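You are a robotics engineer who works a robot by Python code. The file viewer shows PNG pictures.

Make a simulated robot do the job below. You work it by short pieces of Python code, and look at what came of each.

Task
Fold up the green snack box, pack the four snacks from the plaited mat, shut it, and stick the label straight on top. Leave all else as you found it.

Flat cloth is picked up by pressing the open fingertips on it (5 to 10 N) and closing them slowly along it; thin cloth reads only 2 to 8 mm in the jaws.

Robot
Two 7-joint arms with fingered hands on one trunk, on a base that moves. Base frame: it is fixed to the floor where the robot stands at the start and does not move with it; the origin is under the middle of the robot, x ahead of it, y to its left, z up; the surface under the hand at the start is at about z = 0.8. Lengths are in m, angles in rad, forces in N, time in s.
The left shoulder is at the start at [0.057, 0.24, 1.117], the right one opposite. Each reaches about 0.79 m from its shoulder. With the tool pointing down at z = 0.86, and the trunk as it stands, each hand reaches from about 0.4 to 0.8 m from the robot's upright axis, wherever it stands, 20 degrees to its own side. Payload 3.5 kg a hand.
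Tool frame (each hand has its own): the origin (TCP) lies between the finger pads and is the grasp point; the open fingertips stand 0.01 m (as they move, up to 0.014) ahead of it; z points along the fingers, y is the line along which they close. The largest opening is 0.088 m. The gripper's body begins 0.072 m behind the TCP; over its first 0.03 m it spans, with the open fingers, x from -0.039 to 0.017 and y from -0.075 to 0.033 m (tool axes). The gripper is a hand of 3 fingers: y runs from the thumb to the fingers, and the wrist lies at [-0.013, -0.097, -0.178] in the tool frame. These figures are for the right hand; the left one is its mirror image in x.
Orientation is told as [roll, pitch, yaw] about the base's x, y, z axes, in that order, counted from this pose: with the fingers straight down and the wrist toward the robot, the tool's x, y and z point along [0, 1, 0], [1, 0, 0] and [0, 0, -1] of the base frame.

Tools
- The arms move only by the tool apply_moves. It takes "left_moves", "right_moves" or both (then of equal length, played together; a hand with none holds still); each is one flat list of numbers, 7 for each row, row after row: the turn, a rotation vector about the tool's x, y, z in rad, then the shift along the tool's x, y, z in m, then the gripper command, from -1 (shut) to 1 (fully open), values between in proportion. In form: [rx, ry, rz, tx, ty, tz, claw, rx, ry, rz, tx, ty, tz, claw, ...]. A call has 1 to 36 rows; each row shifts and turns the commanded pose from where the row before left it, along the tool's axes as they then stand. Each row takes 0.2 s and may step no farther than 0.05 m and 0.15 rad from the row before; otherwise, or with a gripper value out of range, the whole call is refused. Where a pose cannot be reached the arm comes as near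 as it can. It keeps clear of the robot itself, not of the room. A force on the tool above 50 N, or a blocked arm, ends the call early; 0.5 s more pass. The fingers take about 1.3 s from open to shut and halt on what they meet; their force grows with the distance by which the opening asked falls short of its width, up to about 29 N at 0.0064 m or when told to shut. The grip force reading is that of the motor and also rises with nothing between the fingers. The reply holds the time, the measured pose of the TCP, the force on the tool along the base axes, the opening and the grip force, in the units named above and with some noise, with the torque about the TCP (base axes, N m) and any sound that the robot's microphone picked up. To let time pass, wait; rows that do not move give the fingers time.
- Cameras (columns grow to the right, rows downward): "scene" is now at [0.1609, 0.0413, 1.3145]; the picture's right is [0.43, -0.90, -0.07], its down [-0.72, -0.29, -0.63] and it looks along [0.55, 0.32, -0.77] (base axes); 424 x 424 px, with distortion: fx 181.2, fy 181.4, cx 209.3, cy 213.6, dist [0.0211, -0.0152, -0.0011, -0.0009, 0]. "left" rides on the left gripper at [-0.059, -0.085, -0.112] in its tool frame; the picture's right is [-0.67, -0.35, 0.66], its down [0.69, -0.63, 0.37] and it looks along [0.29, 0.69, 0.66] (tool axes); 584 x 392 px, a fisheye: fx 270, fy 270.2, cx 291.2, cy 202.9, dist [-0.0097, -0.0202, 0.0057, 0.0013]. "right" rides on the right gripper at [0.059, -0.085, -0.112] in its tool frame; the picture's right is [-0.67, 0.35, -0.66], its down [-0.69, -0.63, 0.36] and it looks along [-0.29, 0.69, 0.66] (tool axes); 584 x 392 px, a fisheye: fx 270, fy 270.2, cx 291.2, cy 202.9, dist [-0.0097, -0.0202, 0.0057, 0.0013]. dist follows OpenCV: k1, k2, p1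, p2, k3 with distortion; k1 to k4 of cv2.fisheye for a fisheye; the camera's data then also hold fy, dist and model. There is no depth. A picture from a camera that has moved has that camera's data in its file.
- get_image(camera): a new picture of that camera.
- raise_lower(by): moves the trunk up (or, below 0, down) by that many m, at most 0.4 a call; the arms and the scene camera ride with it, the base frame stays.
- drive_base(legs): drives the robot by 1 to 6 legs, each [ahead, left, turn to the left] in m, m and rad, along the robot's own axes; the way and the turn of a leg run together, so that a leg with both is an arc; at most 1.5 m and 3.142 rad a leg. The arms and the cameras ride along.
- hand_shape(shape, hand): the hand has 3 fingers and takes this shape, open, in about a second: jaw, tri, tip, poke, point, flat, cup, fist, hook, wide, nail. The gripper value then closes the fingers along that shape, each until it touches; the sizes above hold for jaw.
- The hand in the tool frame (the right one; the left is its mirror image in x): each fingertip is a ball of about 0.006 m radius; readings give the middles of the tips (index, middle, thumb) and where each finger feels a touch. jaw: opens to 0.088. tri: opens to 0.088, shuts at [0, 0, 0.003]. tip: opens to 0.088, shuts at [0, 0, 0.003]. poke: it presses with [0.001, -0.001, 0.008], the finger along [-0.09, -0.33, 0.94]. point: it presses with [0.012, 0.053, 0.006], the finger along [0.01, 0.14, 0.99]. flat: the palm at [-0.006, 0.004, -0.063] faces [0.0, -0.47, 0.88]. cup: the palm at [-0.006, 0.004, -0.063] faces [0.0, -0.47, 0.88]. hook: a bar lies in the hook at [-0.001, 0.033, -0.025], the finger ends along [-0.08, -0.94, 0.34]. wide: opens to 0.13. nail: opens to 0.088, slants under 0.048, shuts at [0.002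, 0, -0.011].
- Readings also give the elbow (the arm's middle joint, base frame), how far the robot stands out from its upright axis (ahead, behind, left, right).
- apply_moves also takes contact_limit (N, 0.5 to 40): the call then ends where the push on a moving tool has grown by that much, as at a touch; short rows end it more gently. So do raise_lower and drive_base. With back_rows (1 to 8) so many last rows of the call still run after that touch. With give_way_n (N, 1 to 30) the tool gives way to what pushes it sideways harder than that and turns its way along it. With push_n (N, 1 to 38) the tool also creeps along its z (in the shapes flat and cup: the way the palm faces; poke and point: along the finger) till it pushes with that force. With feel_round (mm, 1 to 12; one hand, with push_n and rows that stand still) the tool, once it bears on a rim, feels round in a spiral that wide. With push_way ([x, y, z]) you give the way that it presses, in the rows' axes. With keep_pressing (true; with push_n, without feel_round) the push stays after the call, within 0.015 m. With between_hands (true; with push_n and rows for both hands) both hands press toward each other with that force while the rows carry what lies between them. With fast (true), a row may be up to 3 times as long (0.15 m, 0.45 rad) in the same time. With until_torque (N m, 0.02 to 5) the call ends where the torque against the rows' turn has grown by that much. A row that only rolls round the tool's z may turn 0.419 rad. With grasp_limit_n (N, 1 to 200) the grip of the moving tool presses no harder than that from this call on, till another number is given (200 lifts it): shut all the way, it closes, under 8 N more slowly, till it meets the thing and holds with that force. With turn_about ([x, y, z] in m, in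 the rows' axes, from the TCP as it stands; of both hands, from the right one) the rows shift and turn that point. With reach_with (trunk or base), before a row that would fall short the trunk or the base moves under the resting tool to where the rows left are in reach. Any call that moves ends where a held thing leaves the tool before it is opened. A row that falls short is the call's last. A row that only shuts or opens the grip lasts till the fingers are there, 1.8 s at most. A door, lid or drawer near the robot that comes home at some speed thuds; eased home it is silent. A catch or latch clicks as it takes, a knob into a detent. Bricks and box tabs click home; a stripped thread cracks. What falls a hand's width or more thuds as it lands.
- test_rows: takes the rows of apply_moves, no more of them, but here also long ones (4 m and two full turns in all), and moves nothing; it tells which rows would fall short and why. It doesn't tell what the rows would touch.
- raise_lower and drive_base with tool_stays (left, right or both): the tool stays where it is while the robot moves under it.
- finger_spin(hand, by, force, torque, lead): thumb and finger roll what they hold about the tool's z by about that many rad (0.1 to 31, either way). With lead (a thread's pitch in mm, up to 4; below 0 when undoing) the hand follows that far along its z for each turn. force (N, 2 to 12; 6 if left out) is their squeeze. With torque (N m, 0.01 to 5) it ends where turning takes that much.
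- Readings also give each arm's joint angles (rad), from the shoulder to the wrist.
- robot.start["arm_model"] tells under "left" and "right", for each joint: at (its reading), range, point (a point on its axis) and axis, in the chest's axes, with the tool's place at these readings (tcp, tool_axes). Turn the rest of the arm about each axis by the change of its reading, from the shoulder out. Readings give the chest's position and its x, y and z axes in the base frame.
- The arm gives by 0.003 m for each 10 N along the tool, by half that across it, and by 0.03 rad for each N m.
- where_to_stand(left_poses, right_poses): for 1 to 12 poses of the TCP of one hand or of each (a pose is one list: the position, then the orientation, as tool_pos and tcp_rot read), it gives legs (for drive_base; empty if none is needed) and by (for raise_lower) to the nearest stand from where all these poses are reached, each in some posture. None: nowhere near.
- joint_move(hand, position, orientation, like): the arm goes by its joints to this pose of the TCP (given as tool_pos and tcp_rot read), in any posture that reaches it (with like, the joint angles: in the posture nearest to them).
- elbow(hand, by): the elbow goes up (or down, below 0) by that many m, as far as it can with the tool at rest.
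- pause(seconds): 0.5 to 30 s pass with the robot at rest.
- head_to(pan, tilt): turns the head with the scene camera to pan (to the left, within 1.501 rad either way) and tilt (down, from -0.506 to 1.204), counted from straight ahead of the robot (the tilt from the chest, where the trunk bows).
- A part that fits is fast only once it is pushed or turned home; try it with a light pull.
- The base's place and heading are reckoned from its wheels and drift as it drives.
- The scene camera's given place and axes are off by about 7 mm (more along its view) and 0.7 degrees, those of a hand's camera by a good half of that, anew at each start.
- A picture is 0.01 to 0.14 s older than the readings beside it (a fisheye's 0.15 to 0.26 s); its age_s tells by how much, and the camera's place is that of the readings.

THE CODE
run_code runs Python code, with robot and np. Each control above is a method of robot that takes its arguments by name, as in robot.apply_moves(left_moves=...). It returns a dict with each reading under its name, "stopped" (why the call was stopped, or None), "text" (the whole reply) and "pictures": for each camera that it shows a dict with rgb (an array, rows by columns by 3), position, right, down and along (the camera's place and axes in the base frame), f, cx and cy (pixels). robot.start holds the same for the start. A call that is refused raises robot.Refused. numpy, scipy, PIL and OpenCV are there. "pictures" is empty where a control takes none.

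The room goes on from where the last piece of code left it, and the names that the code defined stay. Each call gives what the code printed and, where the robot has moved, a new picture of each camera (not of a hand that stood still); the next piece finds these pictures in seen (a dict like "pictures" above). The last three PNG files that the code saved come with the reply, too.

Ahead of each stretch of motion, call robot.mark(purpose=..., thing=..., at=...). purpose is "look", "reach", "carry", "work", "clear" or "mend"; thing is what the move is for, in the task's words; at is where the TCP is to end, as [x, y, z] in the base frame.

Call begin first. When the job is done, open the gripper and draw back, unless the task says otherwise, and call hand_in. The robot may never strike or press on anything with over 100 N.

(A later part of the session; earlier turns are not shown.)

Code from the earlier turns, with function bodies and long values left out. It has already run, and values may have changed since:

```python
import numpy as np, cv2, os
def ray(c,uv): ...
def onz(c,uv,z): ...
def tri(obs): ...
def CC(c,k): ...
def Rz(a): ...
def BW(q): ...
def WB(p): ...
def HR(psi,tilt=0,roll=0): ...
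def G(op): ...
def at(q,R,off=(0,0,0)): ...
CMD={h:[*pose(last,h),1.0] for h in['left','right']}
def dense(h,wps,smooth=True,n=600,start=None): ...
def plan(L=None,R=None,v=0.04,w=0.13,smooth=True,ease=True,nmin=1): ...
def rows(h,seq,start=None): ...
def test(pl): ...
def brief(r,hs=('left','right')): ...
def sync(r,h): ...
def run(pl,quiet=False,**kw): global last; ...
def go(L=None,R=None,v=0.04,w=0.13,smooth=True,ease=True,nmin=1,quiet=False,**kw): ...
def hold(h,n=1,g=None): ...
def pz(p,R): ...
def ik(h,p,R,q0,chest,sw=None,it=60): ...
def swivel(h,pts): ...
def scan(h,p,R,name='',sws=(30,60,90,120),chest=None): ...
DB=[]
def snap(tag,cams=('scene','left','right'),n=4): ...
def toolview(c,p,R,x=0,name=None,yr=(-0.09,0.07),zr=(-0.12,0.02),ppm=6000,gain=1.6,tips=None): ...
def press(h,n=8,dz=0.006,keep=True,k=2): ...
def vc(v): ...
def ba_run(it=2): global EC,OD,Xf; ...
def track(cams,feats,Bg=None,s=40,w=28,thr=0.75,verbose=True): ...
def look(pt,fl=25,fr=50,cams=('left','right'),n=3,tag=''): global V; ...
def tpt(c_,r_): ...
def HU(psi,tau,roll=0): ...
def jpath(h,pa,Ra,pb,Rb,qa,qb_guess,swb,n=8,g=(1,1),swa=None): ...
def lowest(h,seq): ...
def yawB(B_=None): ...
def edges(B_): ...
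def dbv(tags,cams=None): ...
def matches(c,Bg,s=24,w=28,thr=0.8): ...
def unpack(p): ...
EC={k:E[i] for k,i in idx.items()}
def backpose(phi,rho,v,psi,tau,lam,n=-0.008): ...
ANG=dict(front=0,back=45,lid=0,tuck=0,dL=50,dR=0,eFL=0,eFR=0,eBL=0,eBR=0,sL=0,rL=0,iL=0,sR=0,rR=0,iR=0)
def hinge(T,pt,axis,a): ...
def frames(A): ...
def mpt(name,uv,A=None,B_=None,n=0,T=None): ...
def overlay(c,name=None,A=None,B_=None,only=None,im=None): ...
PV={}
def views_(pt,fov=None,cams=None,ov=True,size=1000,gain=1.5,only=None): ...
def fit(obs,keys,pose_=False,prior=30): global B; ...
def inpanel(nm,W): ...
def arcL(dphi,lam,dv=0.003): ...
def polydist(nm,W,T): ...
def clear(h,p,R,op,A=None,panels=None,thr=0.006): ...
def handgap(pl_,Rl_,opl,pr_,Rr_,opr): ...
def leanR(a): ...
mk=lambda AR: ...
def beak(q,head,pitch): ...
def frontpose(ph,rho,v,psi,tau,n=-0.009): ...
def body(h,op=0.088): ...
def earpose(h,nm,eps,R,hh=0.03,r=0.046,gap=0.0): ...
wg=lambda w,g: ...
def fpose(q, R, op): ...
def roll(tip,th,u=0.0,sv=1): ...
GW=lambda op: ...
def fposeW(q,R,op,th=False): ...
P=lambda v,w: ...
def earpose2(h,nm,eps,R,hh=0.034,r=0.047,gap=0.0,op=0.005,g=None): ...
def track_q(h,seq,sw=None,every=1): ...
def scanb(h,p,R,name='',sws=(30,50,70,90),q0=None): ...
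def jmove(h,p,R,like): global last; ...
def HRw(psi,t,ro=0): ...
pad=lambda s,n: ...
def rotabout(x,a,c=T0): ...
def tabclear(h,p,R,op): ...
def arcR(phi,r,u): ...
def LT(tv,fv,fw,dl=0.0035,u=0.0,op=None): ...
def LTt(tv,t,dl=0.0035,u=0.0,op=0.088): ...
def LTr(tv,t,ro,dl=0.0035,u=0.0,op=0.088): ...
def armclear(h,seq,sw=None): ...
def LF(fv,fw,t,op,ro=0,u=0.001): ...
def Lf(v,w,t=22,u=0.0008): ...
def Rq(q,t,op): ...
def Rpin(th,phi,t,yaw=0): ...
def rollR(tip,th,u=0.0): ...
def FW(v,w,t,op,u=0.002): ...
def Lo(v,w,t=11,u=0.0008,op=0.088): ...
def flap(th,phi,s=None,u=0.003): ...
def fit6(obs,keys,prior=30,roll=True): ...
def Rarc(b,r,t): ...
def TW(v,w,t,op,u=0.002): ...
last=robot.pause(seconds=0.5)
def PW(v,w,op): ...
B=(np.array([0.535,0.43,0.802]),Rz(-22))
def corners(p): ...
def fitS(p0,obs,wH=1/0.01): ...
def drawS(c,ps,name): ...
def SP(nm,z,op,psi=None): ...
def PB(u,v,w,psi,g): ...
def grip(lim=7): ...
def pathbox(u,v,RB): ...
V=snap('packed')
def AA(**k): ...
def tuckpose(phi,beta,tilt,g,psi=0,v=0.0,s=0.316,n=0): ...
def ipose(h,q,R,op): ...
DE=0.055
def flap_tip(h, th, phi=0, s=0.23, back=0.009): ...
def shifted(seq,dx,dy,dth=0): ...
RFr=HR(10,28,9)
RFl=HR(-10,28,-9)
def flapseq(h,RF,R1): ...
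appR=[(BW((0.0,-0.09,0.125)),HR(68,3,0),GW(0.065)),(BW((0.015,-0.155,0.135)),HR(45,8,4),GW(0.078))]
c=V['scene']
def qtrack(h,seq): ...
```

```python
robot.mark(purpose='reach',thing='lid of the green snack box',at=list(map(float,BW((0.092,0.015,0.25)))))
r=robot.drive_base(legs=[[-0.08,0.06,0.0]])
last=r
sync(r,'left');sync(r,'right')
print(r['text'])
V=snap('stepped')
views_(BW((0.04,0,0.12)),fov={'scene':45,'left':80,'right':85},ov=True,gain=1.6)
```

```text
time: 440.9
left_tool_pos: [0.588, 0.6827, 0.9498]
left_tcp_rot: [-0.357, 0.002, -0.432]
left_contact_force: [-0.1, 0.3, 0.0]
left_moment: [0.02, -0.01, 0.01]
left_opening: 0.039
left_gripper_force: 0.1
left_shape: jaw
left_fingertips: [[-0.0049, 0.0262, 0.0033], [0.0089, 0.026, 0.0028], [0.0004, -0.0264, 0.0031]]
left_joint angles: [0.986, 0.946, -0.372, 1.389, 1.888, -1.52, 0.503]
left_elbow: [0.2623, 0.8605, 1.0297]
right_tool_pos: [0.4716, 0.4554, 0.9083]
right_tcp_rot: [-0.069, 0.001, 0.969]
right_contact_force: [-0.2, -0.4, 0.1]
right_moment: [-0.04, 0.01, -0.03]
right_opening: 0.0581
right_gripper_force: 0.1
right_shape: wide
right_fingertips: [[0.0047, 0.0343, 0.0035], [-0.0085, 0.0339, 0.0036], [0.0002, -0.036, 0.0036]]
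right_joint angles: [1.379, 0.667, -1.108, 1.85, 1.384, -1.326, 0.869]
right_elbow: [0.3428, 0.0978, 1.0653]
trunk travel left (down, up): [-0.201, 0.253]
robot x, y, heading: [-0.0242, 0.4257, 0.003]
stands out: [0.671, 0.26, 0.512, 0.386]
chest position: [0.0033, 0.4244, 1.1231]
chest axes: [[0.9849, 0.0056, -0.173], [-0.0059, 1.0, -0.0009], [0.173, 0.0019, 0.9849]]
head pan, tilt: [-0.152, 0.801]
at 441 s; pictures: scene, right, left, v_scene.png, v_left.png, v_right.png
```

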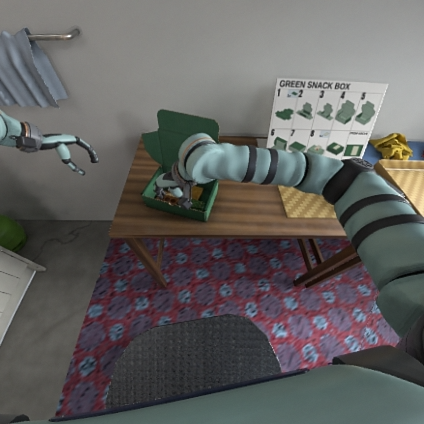

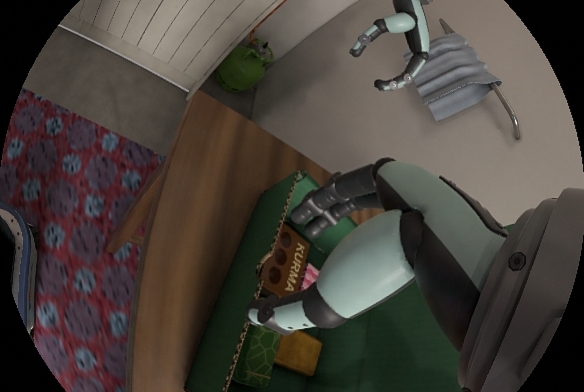

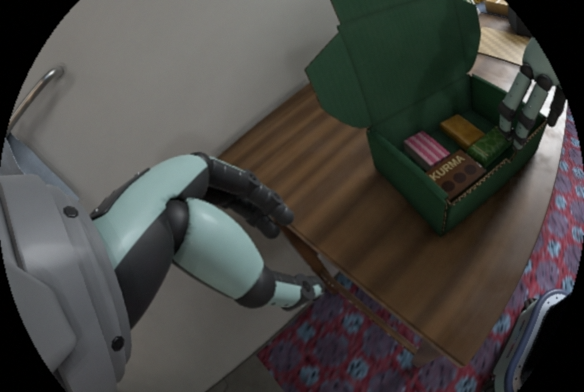

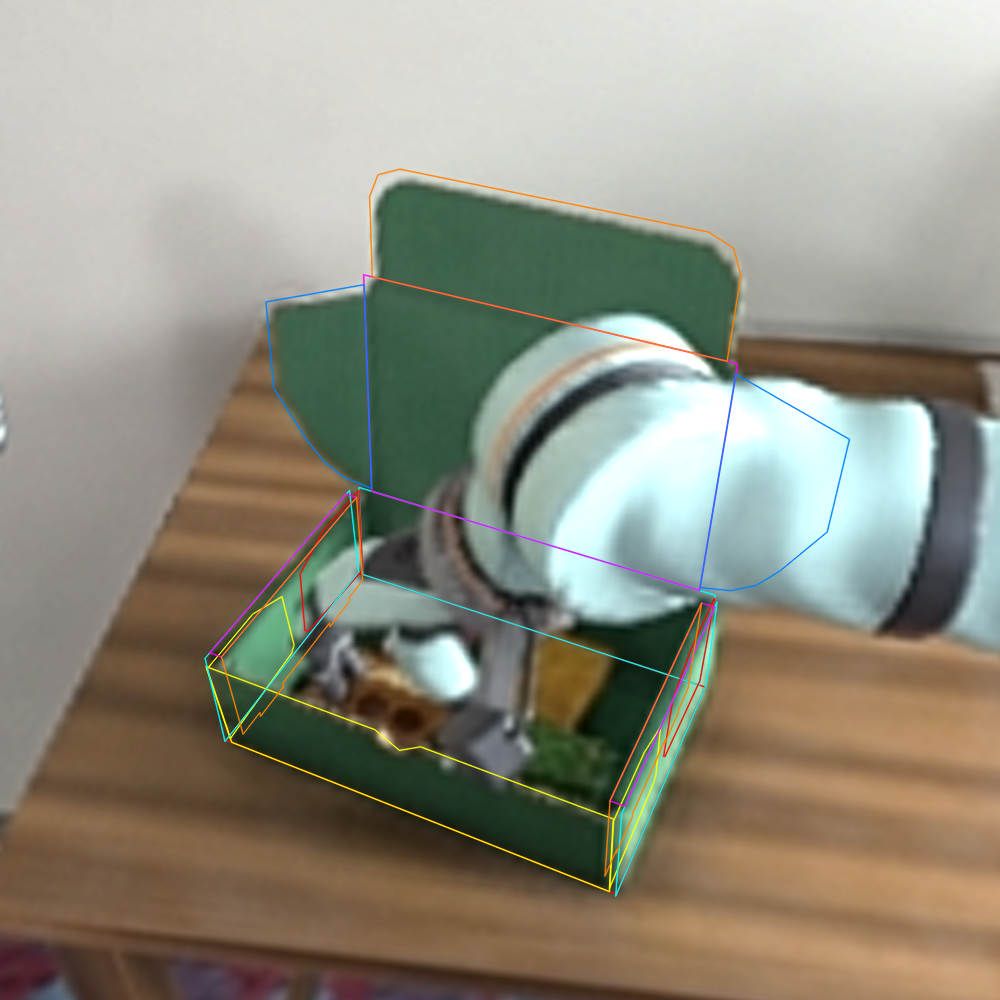

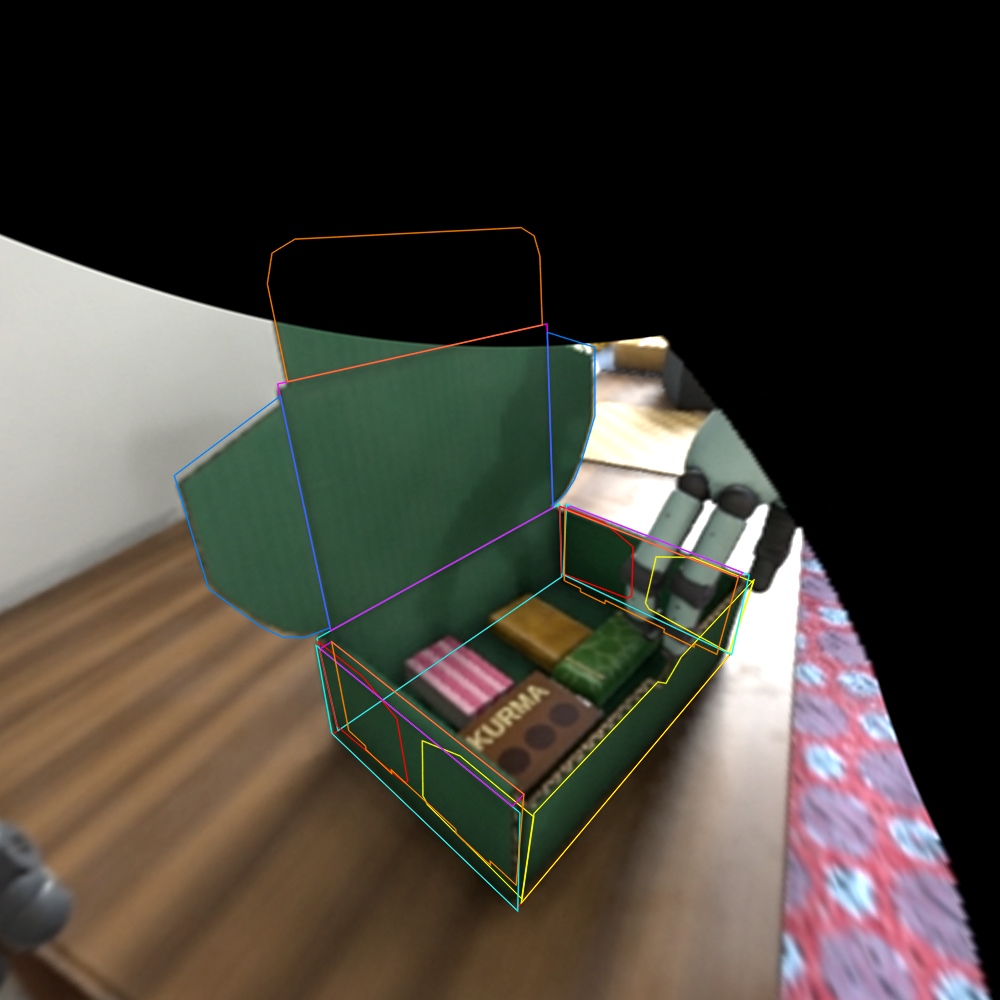

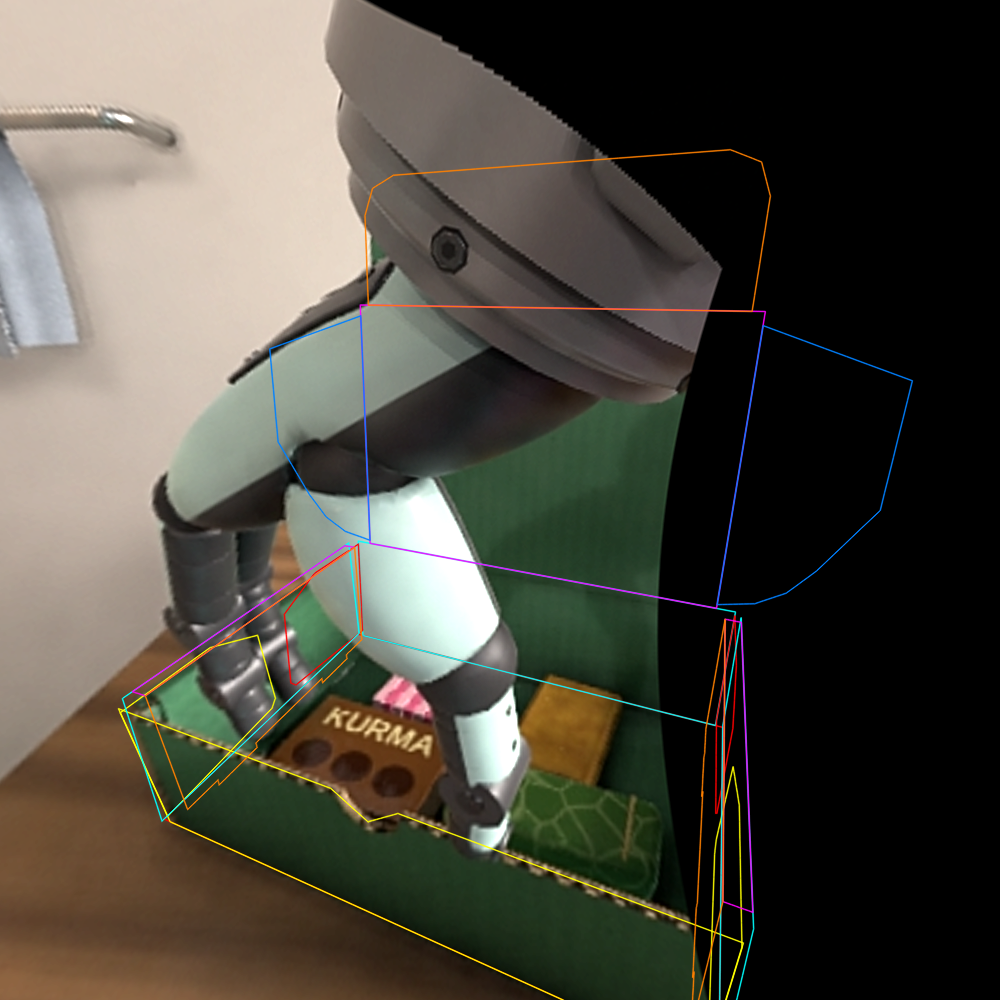

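```python
g=G(0.04)
RFr=HR(10,28,9); RFl=HR(-2,24,-10)
appL=[(BW((-0.04,0.20,0.20)),HR(0,2,-17),g),(BW((0.01,0.14,0.26)),HR(0,6,-11),g),(BW((0.068,0.06,0.288)),HR(0,9,-3),g),tuckpose(0,0,8,g,v=0.015,s=0.345)]
appR=[(BW((-0.06,-0.075,0.122)),HR(68,4,0),GW(0.065)),(BW((-0.02,-0.145,0.135)),HR(42,14,4),GW(0.078)),ipose('right',(0.07,-0.19,0.152),HR(18,25,8),0.088),ipose('right',(0.091,-0.182,0.158),RFr,0.088)]
pl=plan(L=appL,R=appR,v=0.035,w=0.13)
test(pl)
cl=[clear('left',p,R,0.04,thr=0.008) for p,R,g in pl['left']]; cr=[clear('right',p,R,0.088,thr=0.012) for p,R,g in pl['right']]
print(cl,cr)
print([handgap(a[0],a[1],0.04,b[0],b[1],0.088) for a,b in zip(pl['left'],pl['right'])][::3])
assert not any(cl) and not any(cr)
robot.mark(purpose='reach',thing='tuck flap of the green snack box',at=list(map(float,tuckpose(0,0,8,g,v=0.015)[0])))
r=run(pl,grasp_limit_n=5)
V=snap('pretuck')
views_(BW((0.07,-0.02,0.17)),fov={'scene':45,'left':95,'right':95},ov=True,gain=1.6)
```

```text
every row is in reach
left fingertips at the last pose, as now bent (base frame): [[0.669, 0.39, 1.079], [0.675, 0.403, 1.079], [0.624, 0.416, 1.072]]
right fingertips at the last pose, as now bent (base frame): [[0.553, 0.232, 0.95], [0.549, 0.219, 0.949], [0.492, 0.248, 0.918]]
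[[], [], [], [], [], [], [], [], [], [], [], [], []] [[], [], [], [], [], [], [], [], [], [], [], [], []]
['idx-mPIP 190', 'idx-mPIP 235', 'thumb-iPIP 258', 'cam-cam 245', 'cam-cam 184']
t 444.8 stopped: None {}
  left tcpB [0.0909 0.0166 0.2765] err [-1.8  2.5 -0.4] 0.004 F [ 0.2  0.8 -0.9] open 0.039 0.1 elbow [0.3632, 0.6645, 1.1331]
    tipsB [[0.1173, 0.0116, 0.2768], [0.117, 0.0254, 0.2773], [0.0652, 0.017, 0.2698]] q [1.651, 0.436, -0.757, 1.14, 1.372, -1.557, 0.948]
  right tcpB [ 0.0443 -0.1908  0.134 ] err [-2.1  1.5 -1.8] 0.005 F [-0.4  0.1  0.4] open 0.0879 0.0 elbow [0.25, -0.0155, 1.0062]
    tipsB [[0.0886, -0.1812, 0.1561], [0.0908, -0.1941, 0.1533], [-0.0003, -0.1953, 0.1097]] q [0.908, 0.972, -0.843, 2.253, 0.705, -1.929, 2.176]
   > left joints allow a turn about the tool's z of: [0.873, -1.222]
   > right joints allow a turn about the tool's z of: [1.396, -1.396]
at 445 s; pictures: scene, right, left, v_scene.png, v_left.png, v_right.png
```

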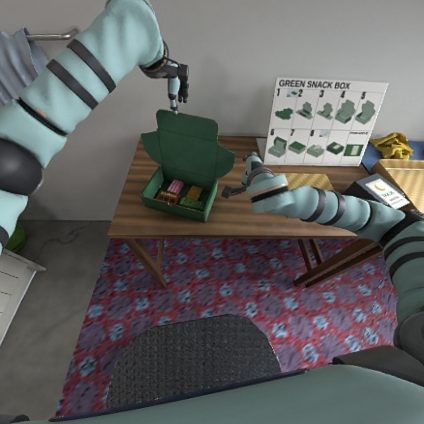

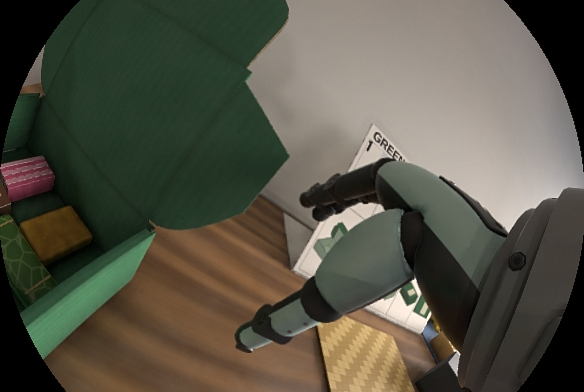

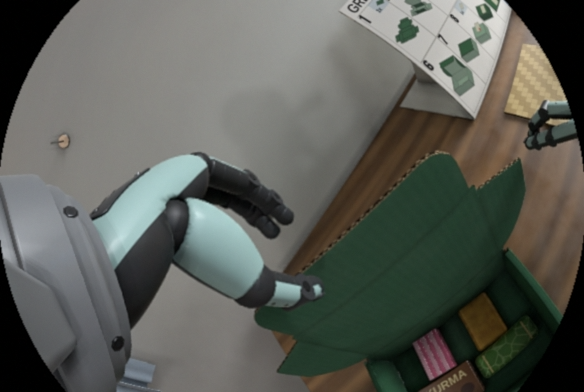

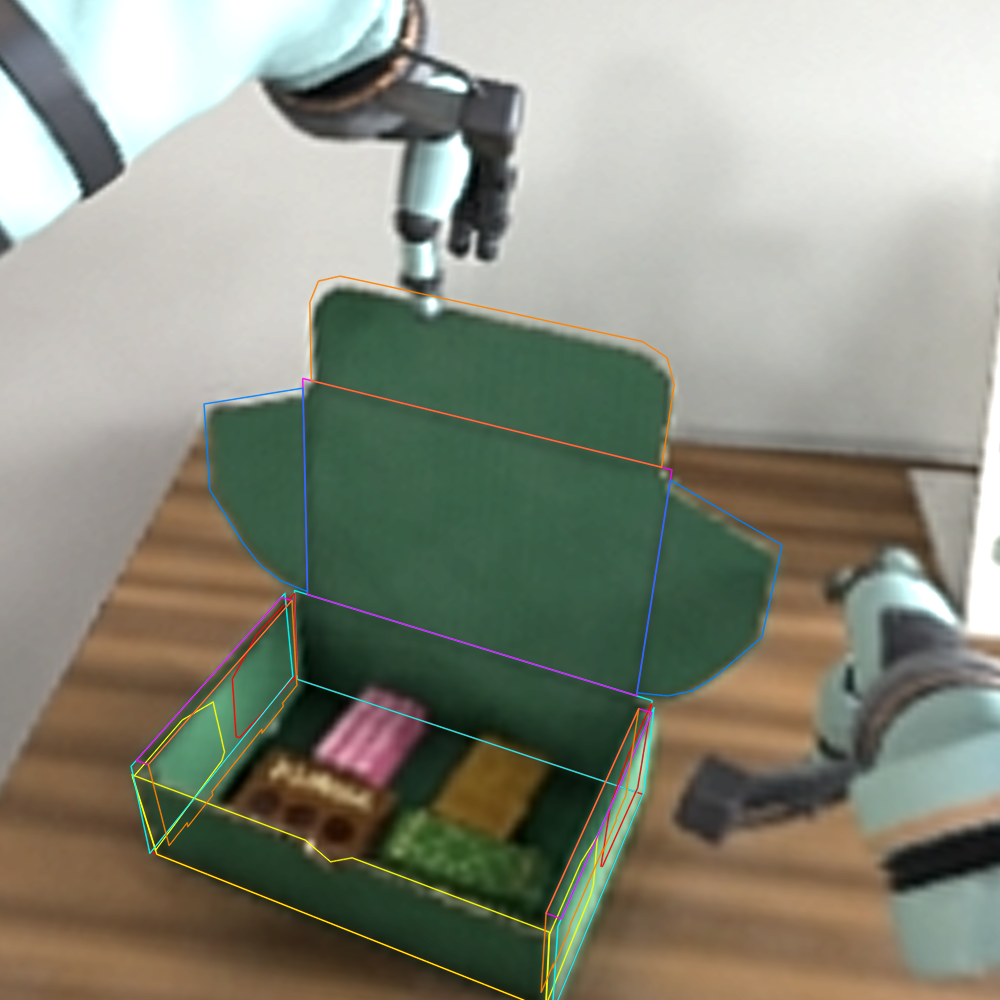

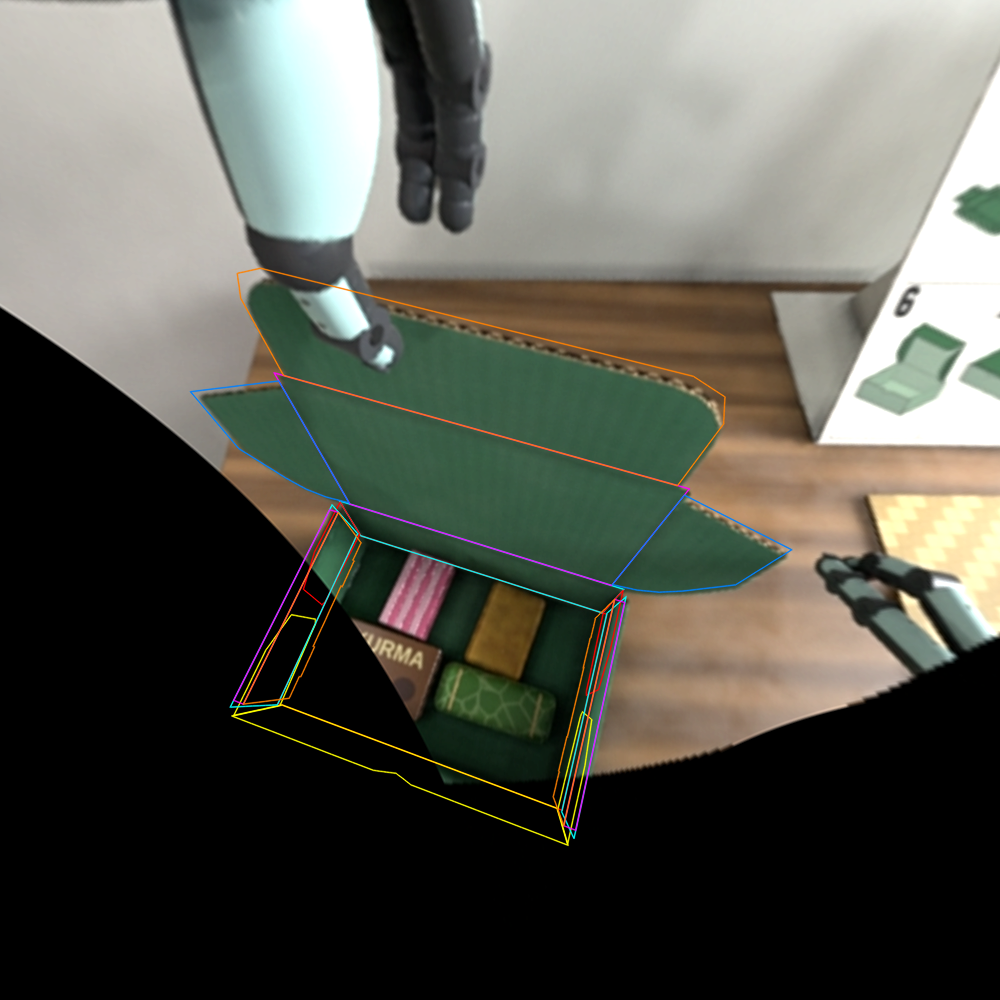

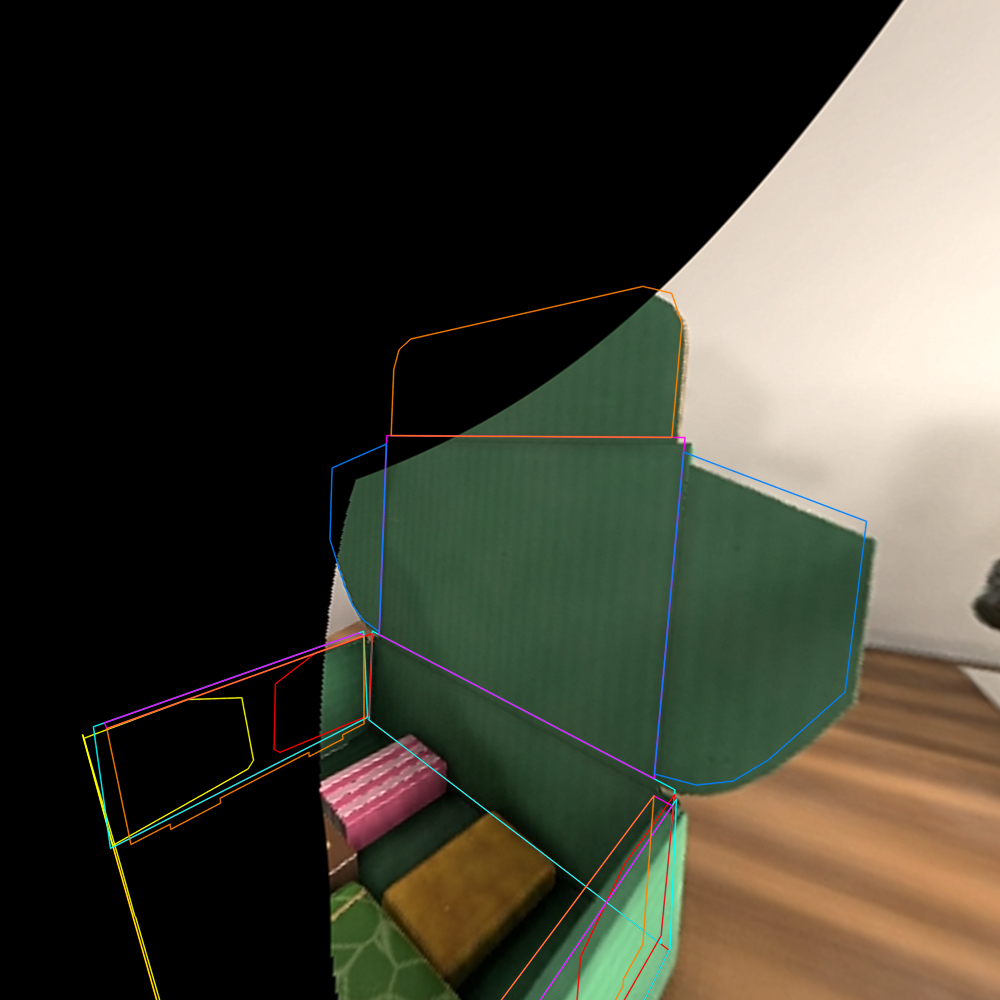

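```python
def T3(**k):
    o=tri([(PV[c],uv) for c,uv in k.items()])
    P=o[0] if isinstance(o,tuple) else o
    return np.round(WB(P),4),(np.round(o[1],4) if isinstance(o,tuple) else None)
print('lid TR',T3(right=(692,444),left=(686,492),scene=(668,474)), WB(mpt('lid',(0.2705,-0.098))).round(4))
print('dR top',T3(right=(876,540),left=(786,550)),T3(right=(876,540),left=(786,550),scene=(776,549)), WB(mpt('dR',(0.246,-0.154))).round(4))
print('dR low',T3(right=(857,702),left=(735,585)), WB(mpt('dR',(0.193,-0.154))).round(4))
print('dL top',T3(left=(201,397),scene=(209,407)), WB(mpt('dL',(0.246,0.154))).round(4))
print('lid TL',T3(left=(281,379),scene=(305,385)), WB(mpt('lid',(0.2705,0.098))).round(4))
def onpanel(c,uv,nm,A=None):
    O=mpt(nm,(0,0),A=A); ex=mpt(nm,(1,0),A=A)-O; ey=mpt(nm,(0,1),A=A)-O
    o,d=c['position'],ray(c,uv)
    if isinstance(d,tuple): o,d=d
    s=np.linalg.solve(np.c_[ex,ey,-d],np.array(o)-O); return s[:2].round(4)
print('tuck edge',[onpanel(PV['left'],uv,'tuck') for uv in [(420,314),(540,345),(660,377)]],[onpanel(PV['scene'],uv,'tuck') for uv in [(360,293),(500,322),(620,347)]],onpanel(PV['right'],(658,296),'tuck'))
```

```text
lid TR (array([ 0.0877, -0.0984,  0.1968]), array([6.6525, 1.6539, 3.87  ])) [ 0.0875 -0.098   0.1997]
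dR top (array([ 0.0876, -0.156 ,  0.1691]), array([3.4777, 2.143 ])) (array([ 0.087 , -0.1543,  0.1702]), array([10.5963,  0.5529,  5.8366])) [ 0.0853 -0.154   0.1753]
dR low (array([ 0.082 , -0.1563,  0.1193]), array([3.5768, 1.8564])) [ 0.0807 -0.154   0.1225]
dL top (array([0.0762, 0.1489, 0.1744]), array([2.4576, 2.0744])) [0.0766 0.1533 0.1761]
lid TL (array([0.0874, 0.0963, 0.1959]), array([0.7387, 0.6166])) [0.0875 0.098  0.1997]
tuck edge [array([0.3273, 0.0159]), array([ 0.327 , -0.0267]), array([ 0.3263, -0.0669])] [array([0.3234, 0.065 ]), array([ 0.3243, -0.008 ]), array([ 0.325 , -0.0663])] [ 0.3248 -0.0828]
at 445 s; pictures: none, as the robot has not moved
```

```python
HG=np.array([0.077,0.063]); LL=0.134; LT=0.058
def lidk(phi,beta=0):
    a=np.radians(-5+phi); e=np.array([-np.sin(a),np.cos(a)]); n=np.array([-np.cos(a),-np.sin(a)])
    C=HG+LL*e; b=a+np.radians(beta)
    return C,e,n,np.array([-np.sin(b),np.cos(b)]),np.array([-np.cos(b),-np.sin(b)])
def uw(x,v): return np.array([x[0],v,x[1]])
VT=0.015
def tpinch(phi,beta,tilt,g,r=0.046):
    C,e,n,e2,n2=lidk(phi,beta); R=HR(0,tilt)
    return (at(uw(C+r*e2,VT),R,(0,0,0.003)),R,g)
def tfing(phi,beta,tilt,op,r=0.0445,off=0.0066):
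    C,e,n,e2,n2=lidk(phi,beta); R=HR(0,tilt)
    return (at(uw(C+r*e2-off*n2,VT),R,(0,op/2+0.006,0.003)),R,G(op))
robot.mark(purpose='reach',thing='tuck flap of the green snack box',at=list(map(float,tpinch(0,0,5,0)[0])))
r=go(L=[tpinch(0,0,6,G(0.03),r=0.06),tpinch(0,0,5,G(0.018))],v=0.012,quiet=True)
r=run({'left':hold('left',1,-1)},grasp_limit_n=5,quiet=True)
for i in range(3):
    if r['left_gripper_force']>3.5 and r.get('left_touch'): break
    r=run({'left':hold('left',2,-1)},quiet=True)
brief(r,('left',))
```

```text
t 447.6 stopped: None {}
  left tcpB [0.0897 0.0162 0.2451] err [-2.   2.2 -0.2] 0.005 F [-0.4 -0.1 -0.6] open 0.0 4.6 elbow [0.362, 0.6628, 1.1169]
    tipsB [[0.0929, 0.012, 0.2414], [0.0951, 0.0254, 0.2432], [0.0824, 0.0156, 0.2418]] q [1.614, 0.415, -0.773, 1.119, 1.368, -1.548, 0.932]
   > left_mean force: [0.03, 0.02, 0.06]
   > left_touch: [[-0.0053, -0.0009, 0.0031], [0.0091, 0.0001, 0.0018], [0.0, -0.0038, 0.0026]]
   > right_mean force: [0.1, -0.09, -0.12]
   > left joints allow a turn about the tool's z of: [0.873, -1.222]
at 448 s; pictures: scene, left
```

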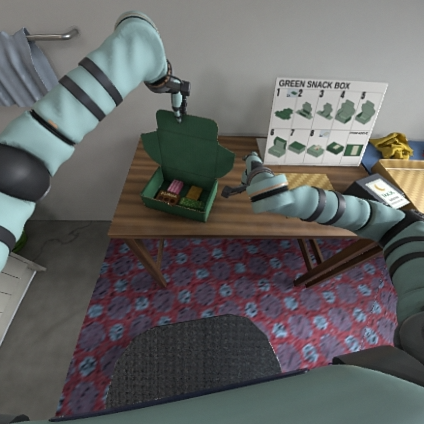

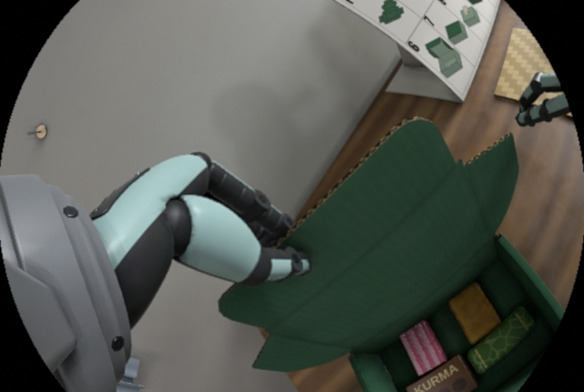

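```python
robot.mark(purpose='work',thing='tuck flap of the green snack box',at=list(map(float,tfing(14,108,70,0.024)[0])))
seq=[tpinch(9*t,68*t,5+57*t,-1) for t in np.linspace(0,1,9)[1:]]
pl=plan(L=seq,v=0.012,w=0.11); test(pl)
r=run(pl,grasp_limit_n=5)
V=snap('tuckA')
ANG.update(lid=9,tuck=68)
views_(BW((0.05,-0.02,0.17)),fov={'scene':45,'left':95,'right':95},ov=True,gain=1.6,only=['lid','tuck','dL','dR','front'])
```

```text
every row is in reach
left fingertips at the last pose, as now bent (base frame): [[0.585, 0.429, 1.016], [0.59, 0.442, 1.017], [0.58, 0.436, 1.006]]
t 450.6 stopped: None {}
  left tcpB [0.0162 0.0142 0.2171] err [-4.9  1.4  4.8] 0.008 F [-1.6  1.8  9.3] open 0.0 4.6 elbow [0.2564, 0.7691, 0.9259]
    tipsB [[0.0223, 0.0099, 0.2195], [0.0228, 0.0243, 0.2199], [0.0158, 0.0154, 0.2112]] q [0.84, 0.531, -0.695, 1.925, -0.236, -0.806, 1.36]
   > left_touch: [[-0.005, 0.0013, 0.0045], [0.0107, 0.0012, 0.003], [0.0007, -0.0013, 0.0024]]
   > left joints allow a turn about the tool's z of: [3.84, -1.047]
at 451 s; pictures: scene, left, v_scene.png, v_left.png, v_right.png
```

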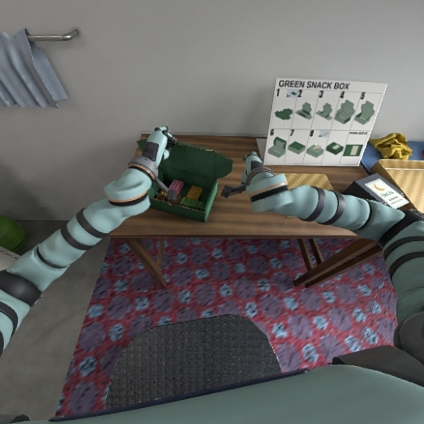

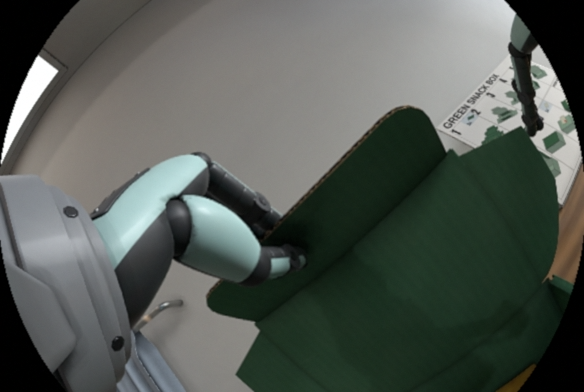

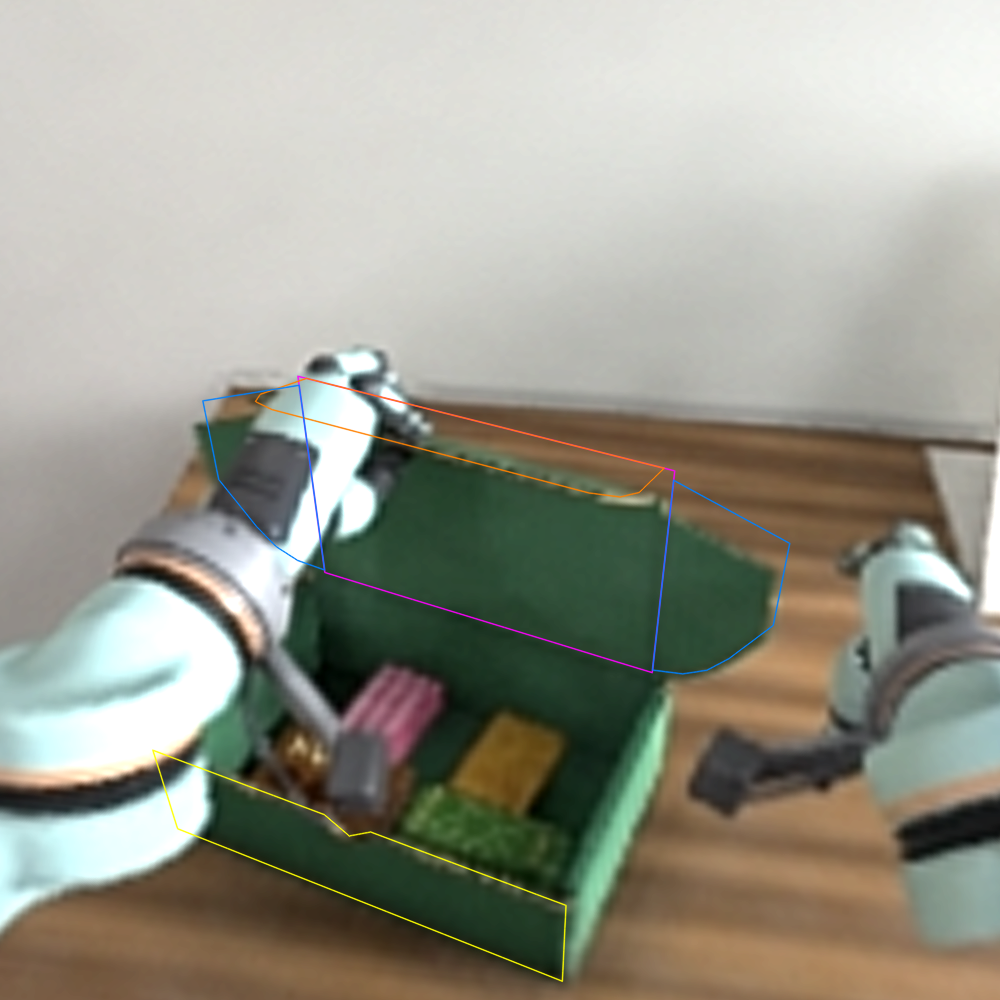

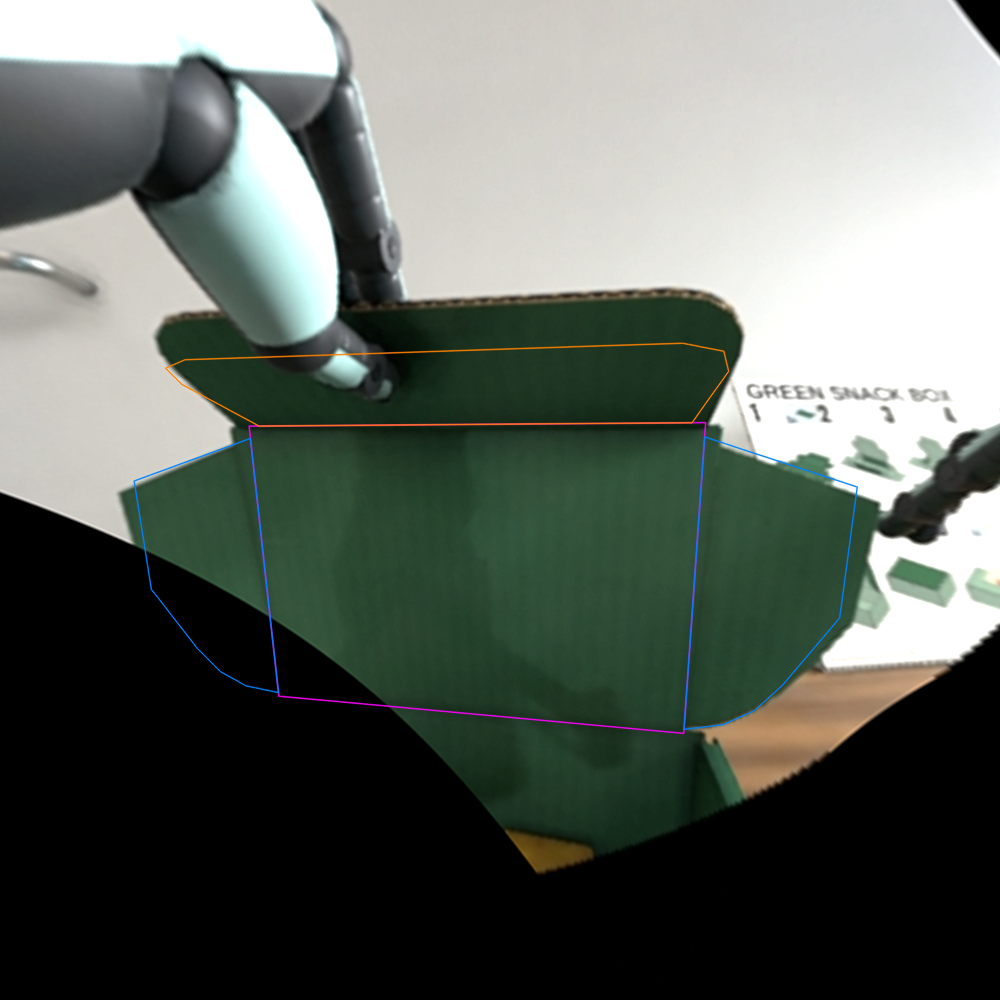

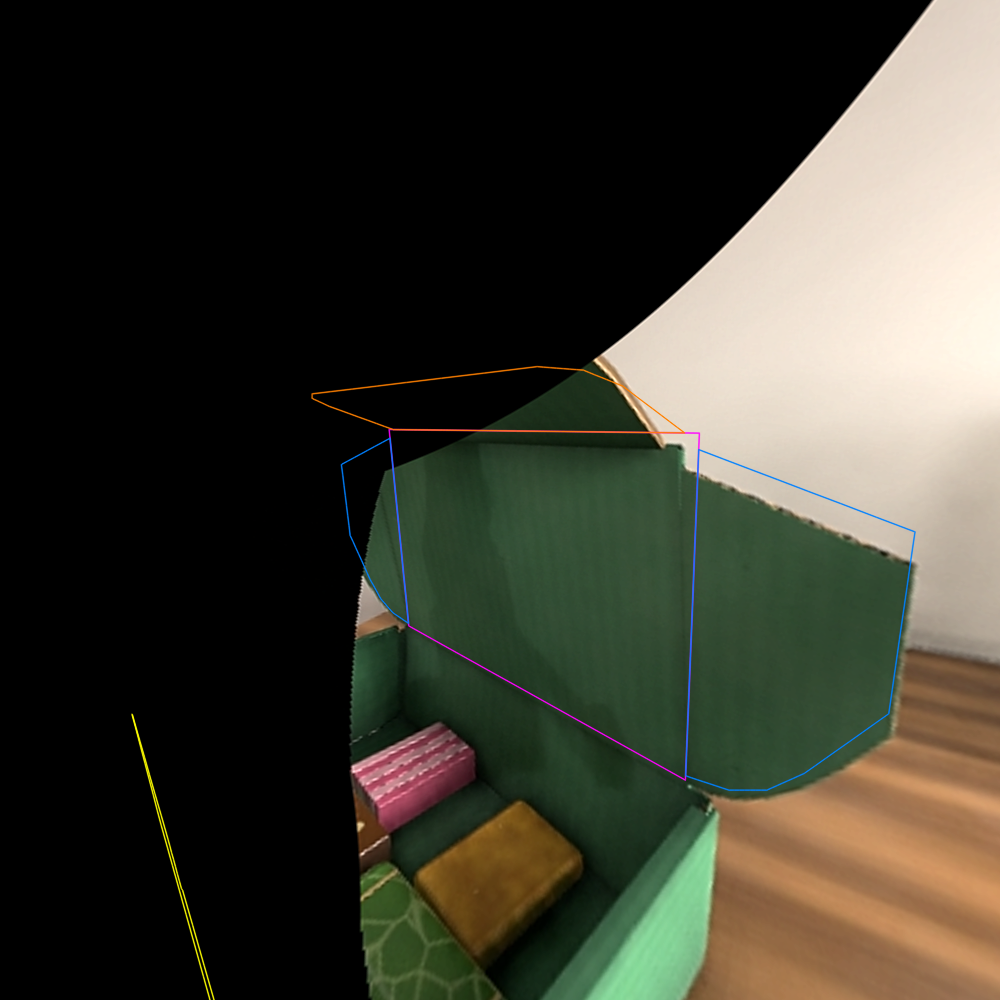

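```python
r=robot.pause(seconds=0.5); last=r
brief(r,('left',)); print(r['left_moment'], B[1].T@np.array(r['left_mean force']), B[1].T@np.array(r['left_moment']))
print('lid TR',T3(right=(684,446),left=(721,427)))
print('dR top',T3(right=(915,565),left=(880,504)))
print('dR low',T3(right=(896,735),left=(852,625)))
print('dL top',T3(left=(119,493),scene=(195,425)))
print('rim',T3(right=(718,812),left=(716,742)))
print('tuck corner',T3(left=(735,308),scene=(640,503)))
print(WB(PV['left']['position']),WB(PV['right']['position']))
```

```text
t 451.2 stopped: None {}
  left tcpB [0.0159 0.0143 0.2168] err [-5.1  1.6  4.5] 0.006 F [-2.2  0.3  9.5] open 0.0 4.8 elbow [0.2564, 0.7691, 0.9259]
    tipsB [[0.022, 0.01, 0.2192], [0.0226, 0.0244, 0.2195], [0.0155, 0.0155, 0.2109]] q [0.838, 0.532, -0.695, 1.927, -0.237, -0.805, 1.36]
   > left_mean force: [-1.24, 1.24, 9.05]
   > left_touch: [[-0.0044, 0.0016, 0.0042], [0.0106, 0.0008, 0.0039], [0.0005, -0.0018, 0.0023]]
   > right_mean force: [0.19, -0.04, 0.19]
[-0.04, -0.02, -0.04] [-1.6412  0.6179  9.05  ] [-0.0282 -0.0347 -0.04  ]
lid TR (array([ 0.0517, -0.0996,  0.1967]), array([2.3774, 2.0592]))
dR top (array([ 0.0562, -0.1555,  0.1699]), array([1.7873, 1.2022]))
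dR low (array([ 0.0663, -0.1562,  0.1208]), array([3.4825, 2.4196]))
dL top (array([0.045 , 0.1476, 0.1702]), array([3.622 , 2.4534]))
rim (array([ 0.0735, -0.1116,  0.0622]), array([3.0513, 2.6369]))
tuck corner (array([ 0.0085, -0.0937,  0.2239]), array([22.4345, 13.9547]))
[-0.1239 -0.0473  0.1905] [-0.0881 -0.1622  0.2023]
at 451 s; pictures: scene
```

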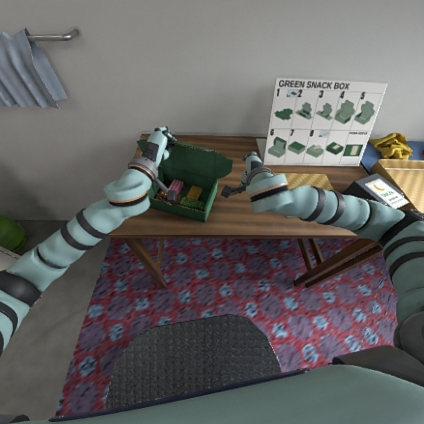

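```python
CR=np.array([0.0532,0.1967])
def tf(absang,tilt,op,r,C=None,corr=np.zeros(3)):
    C=CR if C is None else C
    b=np.radians(absang); e2=np.array([-np.sin(b),np.cos(b)]); n2=np.array([-np.cos(b),-np.sin(b)])
    R=HR(0,tilt)
    return (at(uw(C+r*e2-0.0066*n2,VT)+corr,R,(0,op/2+0.0065,0.003)),R,G(op))
p0=tf(63.7,62,0.002,0.0377)[0]
corr=B[1].T@(CMD['left'][0]-p0); corr[1]=0
print('corr',corr.round(4))
def Fb(r,h): return (B[1].T@np.array(r.get(h+'_mean force',r[h+'_contact_force']))).round(2)
seq=[tf(66,62.5,0.009,0.0375,corr=corr),tf(71,63,0.015,0.0372,corr=corr),tf(77,64,0.021,0.0368,corr=corr),tf(84,65,0.027,0.0364,corr=corr),tf(91,66,0.031,0.036,corr=corr),tf(97,67,0.031,0.0355,corr=corr)]
r=run({'left':seq},grasp_limit_n=200)
print(Fb(r,'left'))
V=snap('tuckB')
views_(BW((0.05,-0.02,0.17)),fov={'scene':45,'left':95,'right':95},ov=False,gain=1.6)
```

```text
corr [ 0.0051  0.     -0.0018]
t 452.8 stopped: None {}
  left tcpB [0.008  0.0136 0.18  ] err [-3.2 -0.1  2. ] 0.008 F [-0.8  1.3  3.7] open 0.037 0.1 elbow [0.2219, 0.7579, 0.8879]
    tipsB [[0.0198, 0.0084, 0.2076], [0.0206, 0.0223, 0.2012], [0.0018, 0.0135, 0.1591]] q [0.695, 0.464, -0.672, 1.871, -0.604, -0.627, 1.484]
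   > left_touch: [[-0.008, 0.0263, -0.0504], -, -]
   > left joints allow a turn about the tool's z of: [3.665, -0.873]
[-0.8   1.28  3.7 ]
Traceback (most recent call last):
  File "code212", line 14, in <module>
    V=snap('tuckB')
  File "code15", line 4, in snap
    d={k:avg(k,n) for k in cams};DB.append((tag,d,last));return {k:CC(c,k) for k,c in d.items()}
                                                                   ~~^^^^^
  File "code9", line 3, in CC
    def CC(c,k): return corr(c,EC[k])
                        ~~~~^^^^^^^^^
TypeError: 'numpy.ndarray' object is not callable
at 453 s; pictures: scene, left
```

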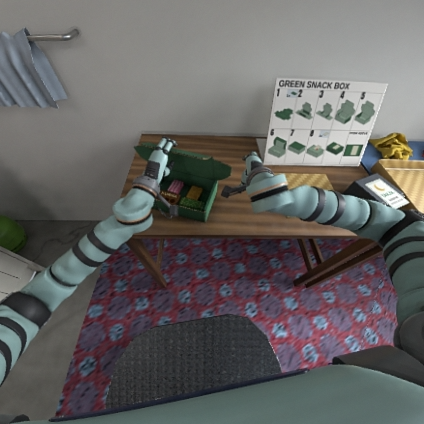

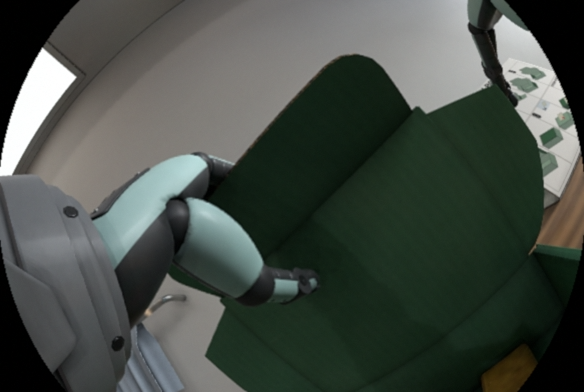

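```python
cor0=corr.copy()
print(EC)
from scipy.spatial.transform import Rotation as Rot
raw=[d for t,d,l in DB if t=='tuckA'][-1]
for k in raw:
    a,b=raw[k],V[k]
    Ma=np.c_[a['right'],a['down'],a['along']]; Mb=np.c_[b['right'],b['down'],b['along']]
    print(k,'rot cam',Rot.from_matrix(Ma.T@Mb).as_rotvec().round(5),'t cam',(Ma.T@(np.array(b['position'])-np.array(a['position']))).round(5), set(b)-set(a), [(x,a[x],b[x]) for x in ('f','cx','cy') if a[x]!=b[x]])
```

```text
{'right': array([-0.0018, -0.0016,  0.0012,  0.0036, -0.0032, -0.0046]), 'left': array([ 0.0033, -0.0003, -0.0042, -0.0022,  0.0103, -0.0032]), 'scene': array([ 0.0037,  0.0034, -0.0071,  0.004 ,  0.0072, -0.0076])}
scene rot cam [ 0.004   0.0072 -0.0076] t cam [ 0.0037  0.0034 -0.007 ] set() []
left rot cam [-0.0022  0.0103 -0.0032] t cam [ 0.0033 -0.0003 -0.0042] set() []
right rot cam [ 0.0037 -0.0032 -0.0046] t cam [-0.0018 -0.0016  0.0012] set() []
at 453 s; pictures: none, as the robot has not moved
```

```python
def corr(c,e):
    c=dict(c); M=np.c_[c['right'],c['down'],c['along']]
    c['position']=np.array(c['position'])+M@e[:3]
    M2=M@Rot.from_rotvec(e[3:]).as_matrix()
    c['right'],c['down'],c['along']=M2[:,0],M2[:,1],M2[:,2]
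    return c
print([np.abs(CC(raw[k],k)['position']-V[k]['position']).max().round(6) for k in raw],[np.abs(CC(raw[k],k)['along']-V[k]['along']).max().round(6) for k in raw])
V=snap('tuckB')
views_(BW((0.04,-0.02,0.16)),fov={'scene':45,'left':100,'right':95},ov=False,gain=1.6)
print(last['left_fingertips'],last['left_moment'])
```

```text
[np.float64(0.0), np.float64(0.0), np.float64(0.0)] [np.float64(0.0), np.float64(0.0), np.float64(0.0)]
[[-0.0051, 0.03, 0.0001], [0.0088, 0.0244, 0.0032], [-0.0002, -0.0217, 0.0025]] [-0.03, 0.12, -0.03]
at 453 s; pictures: v_scene.png, v_left.png, v_right.png
```

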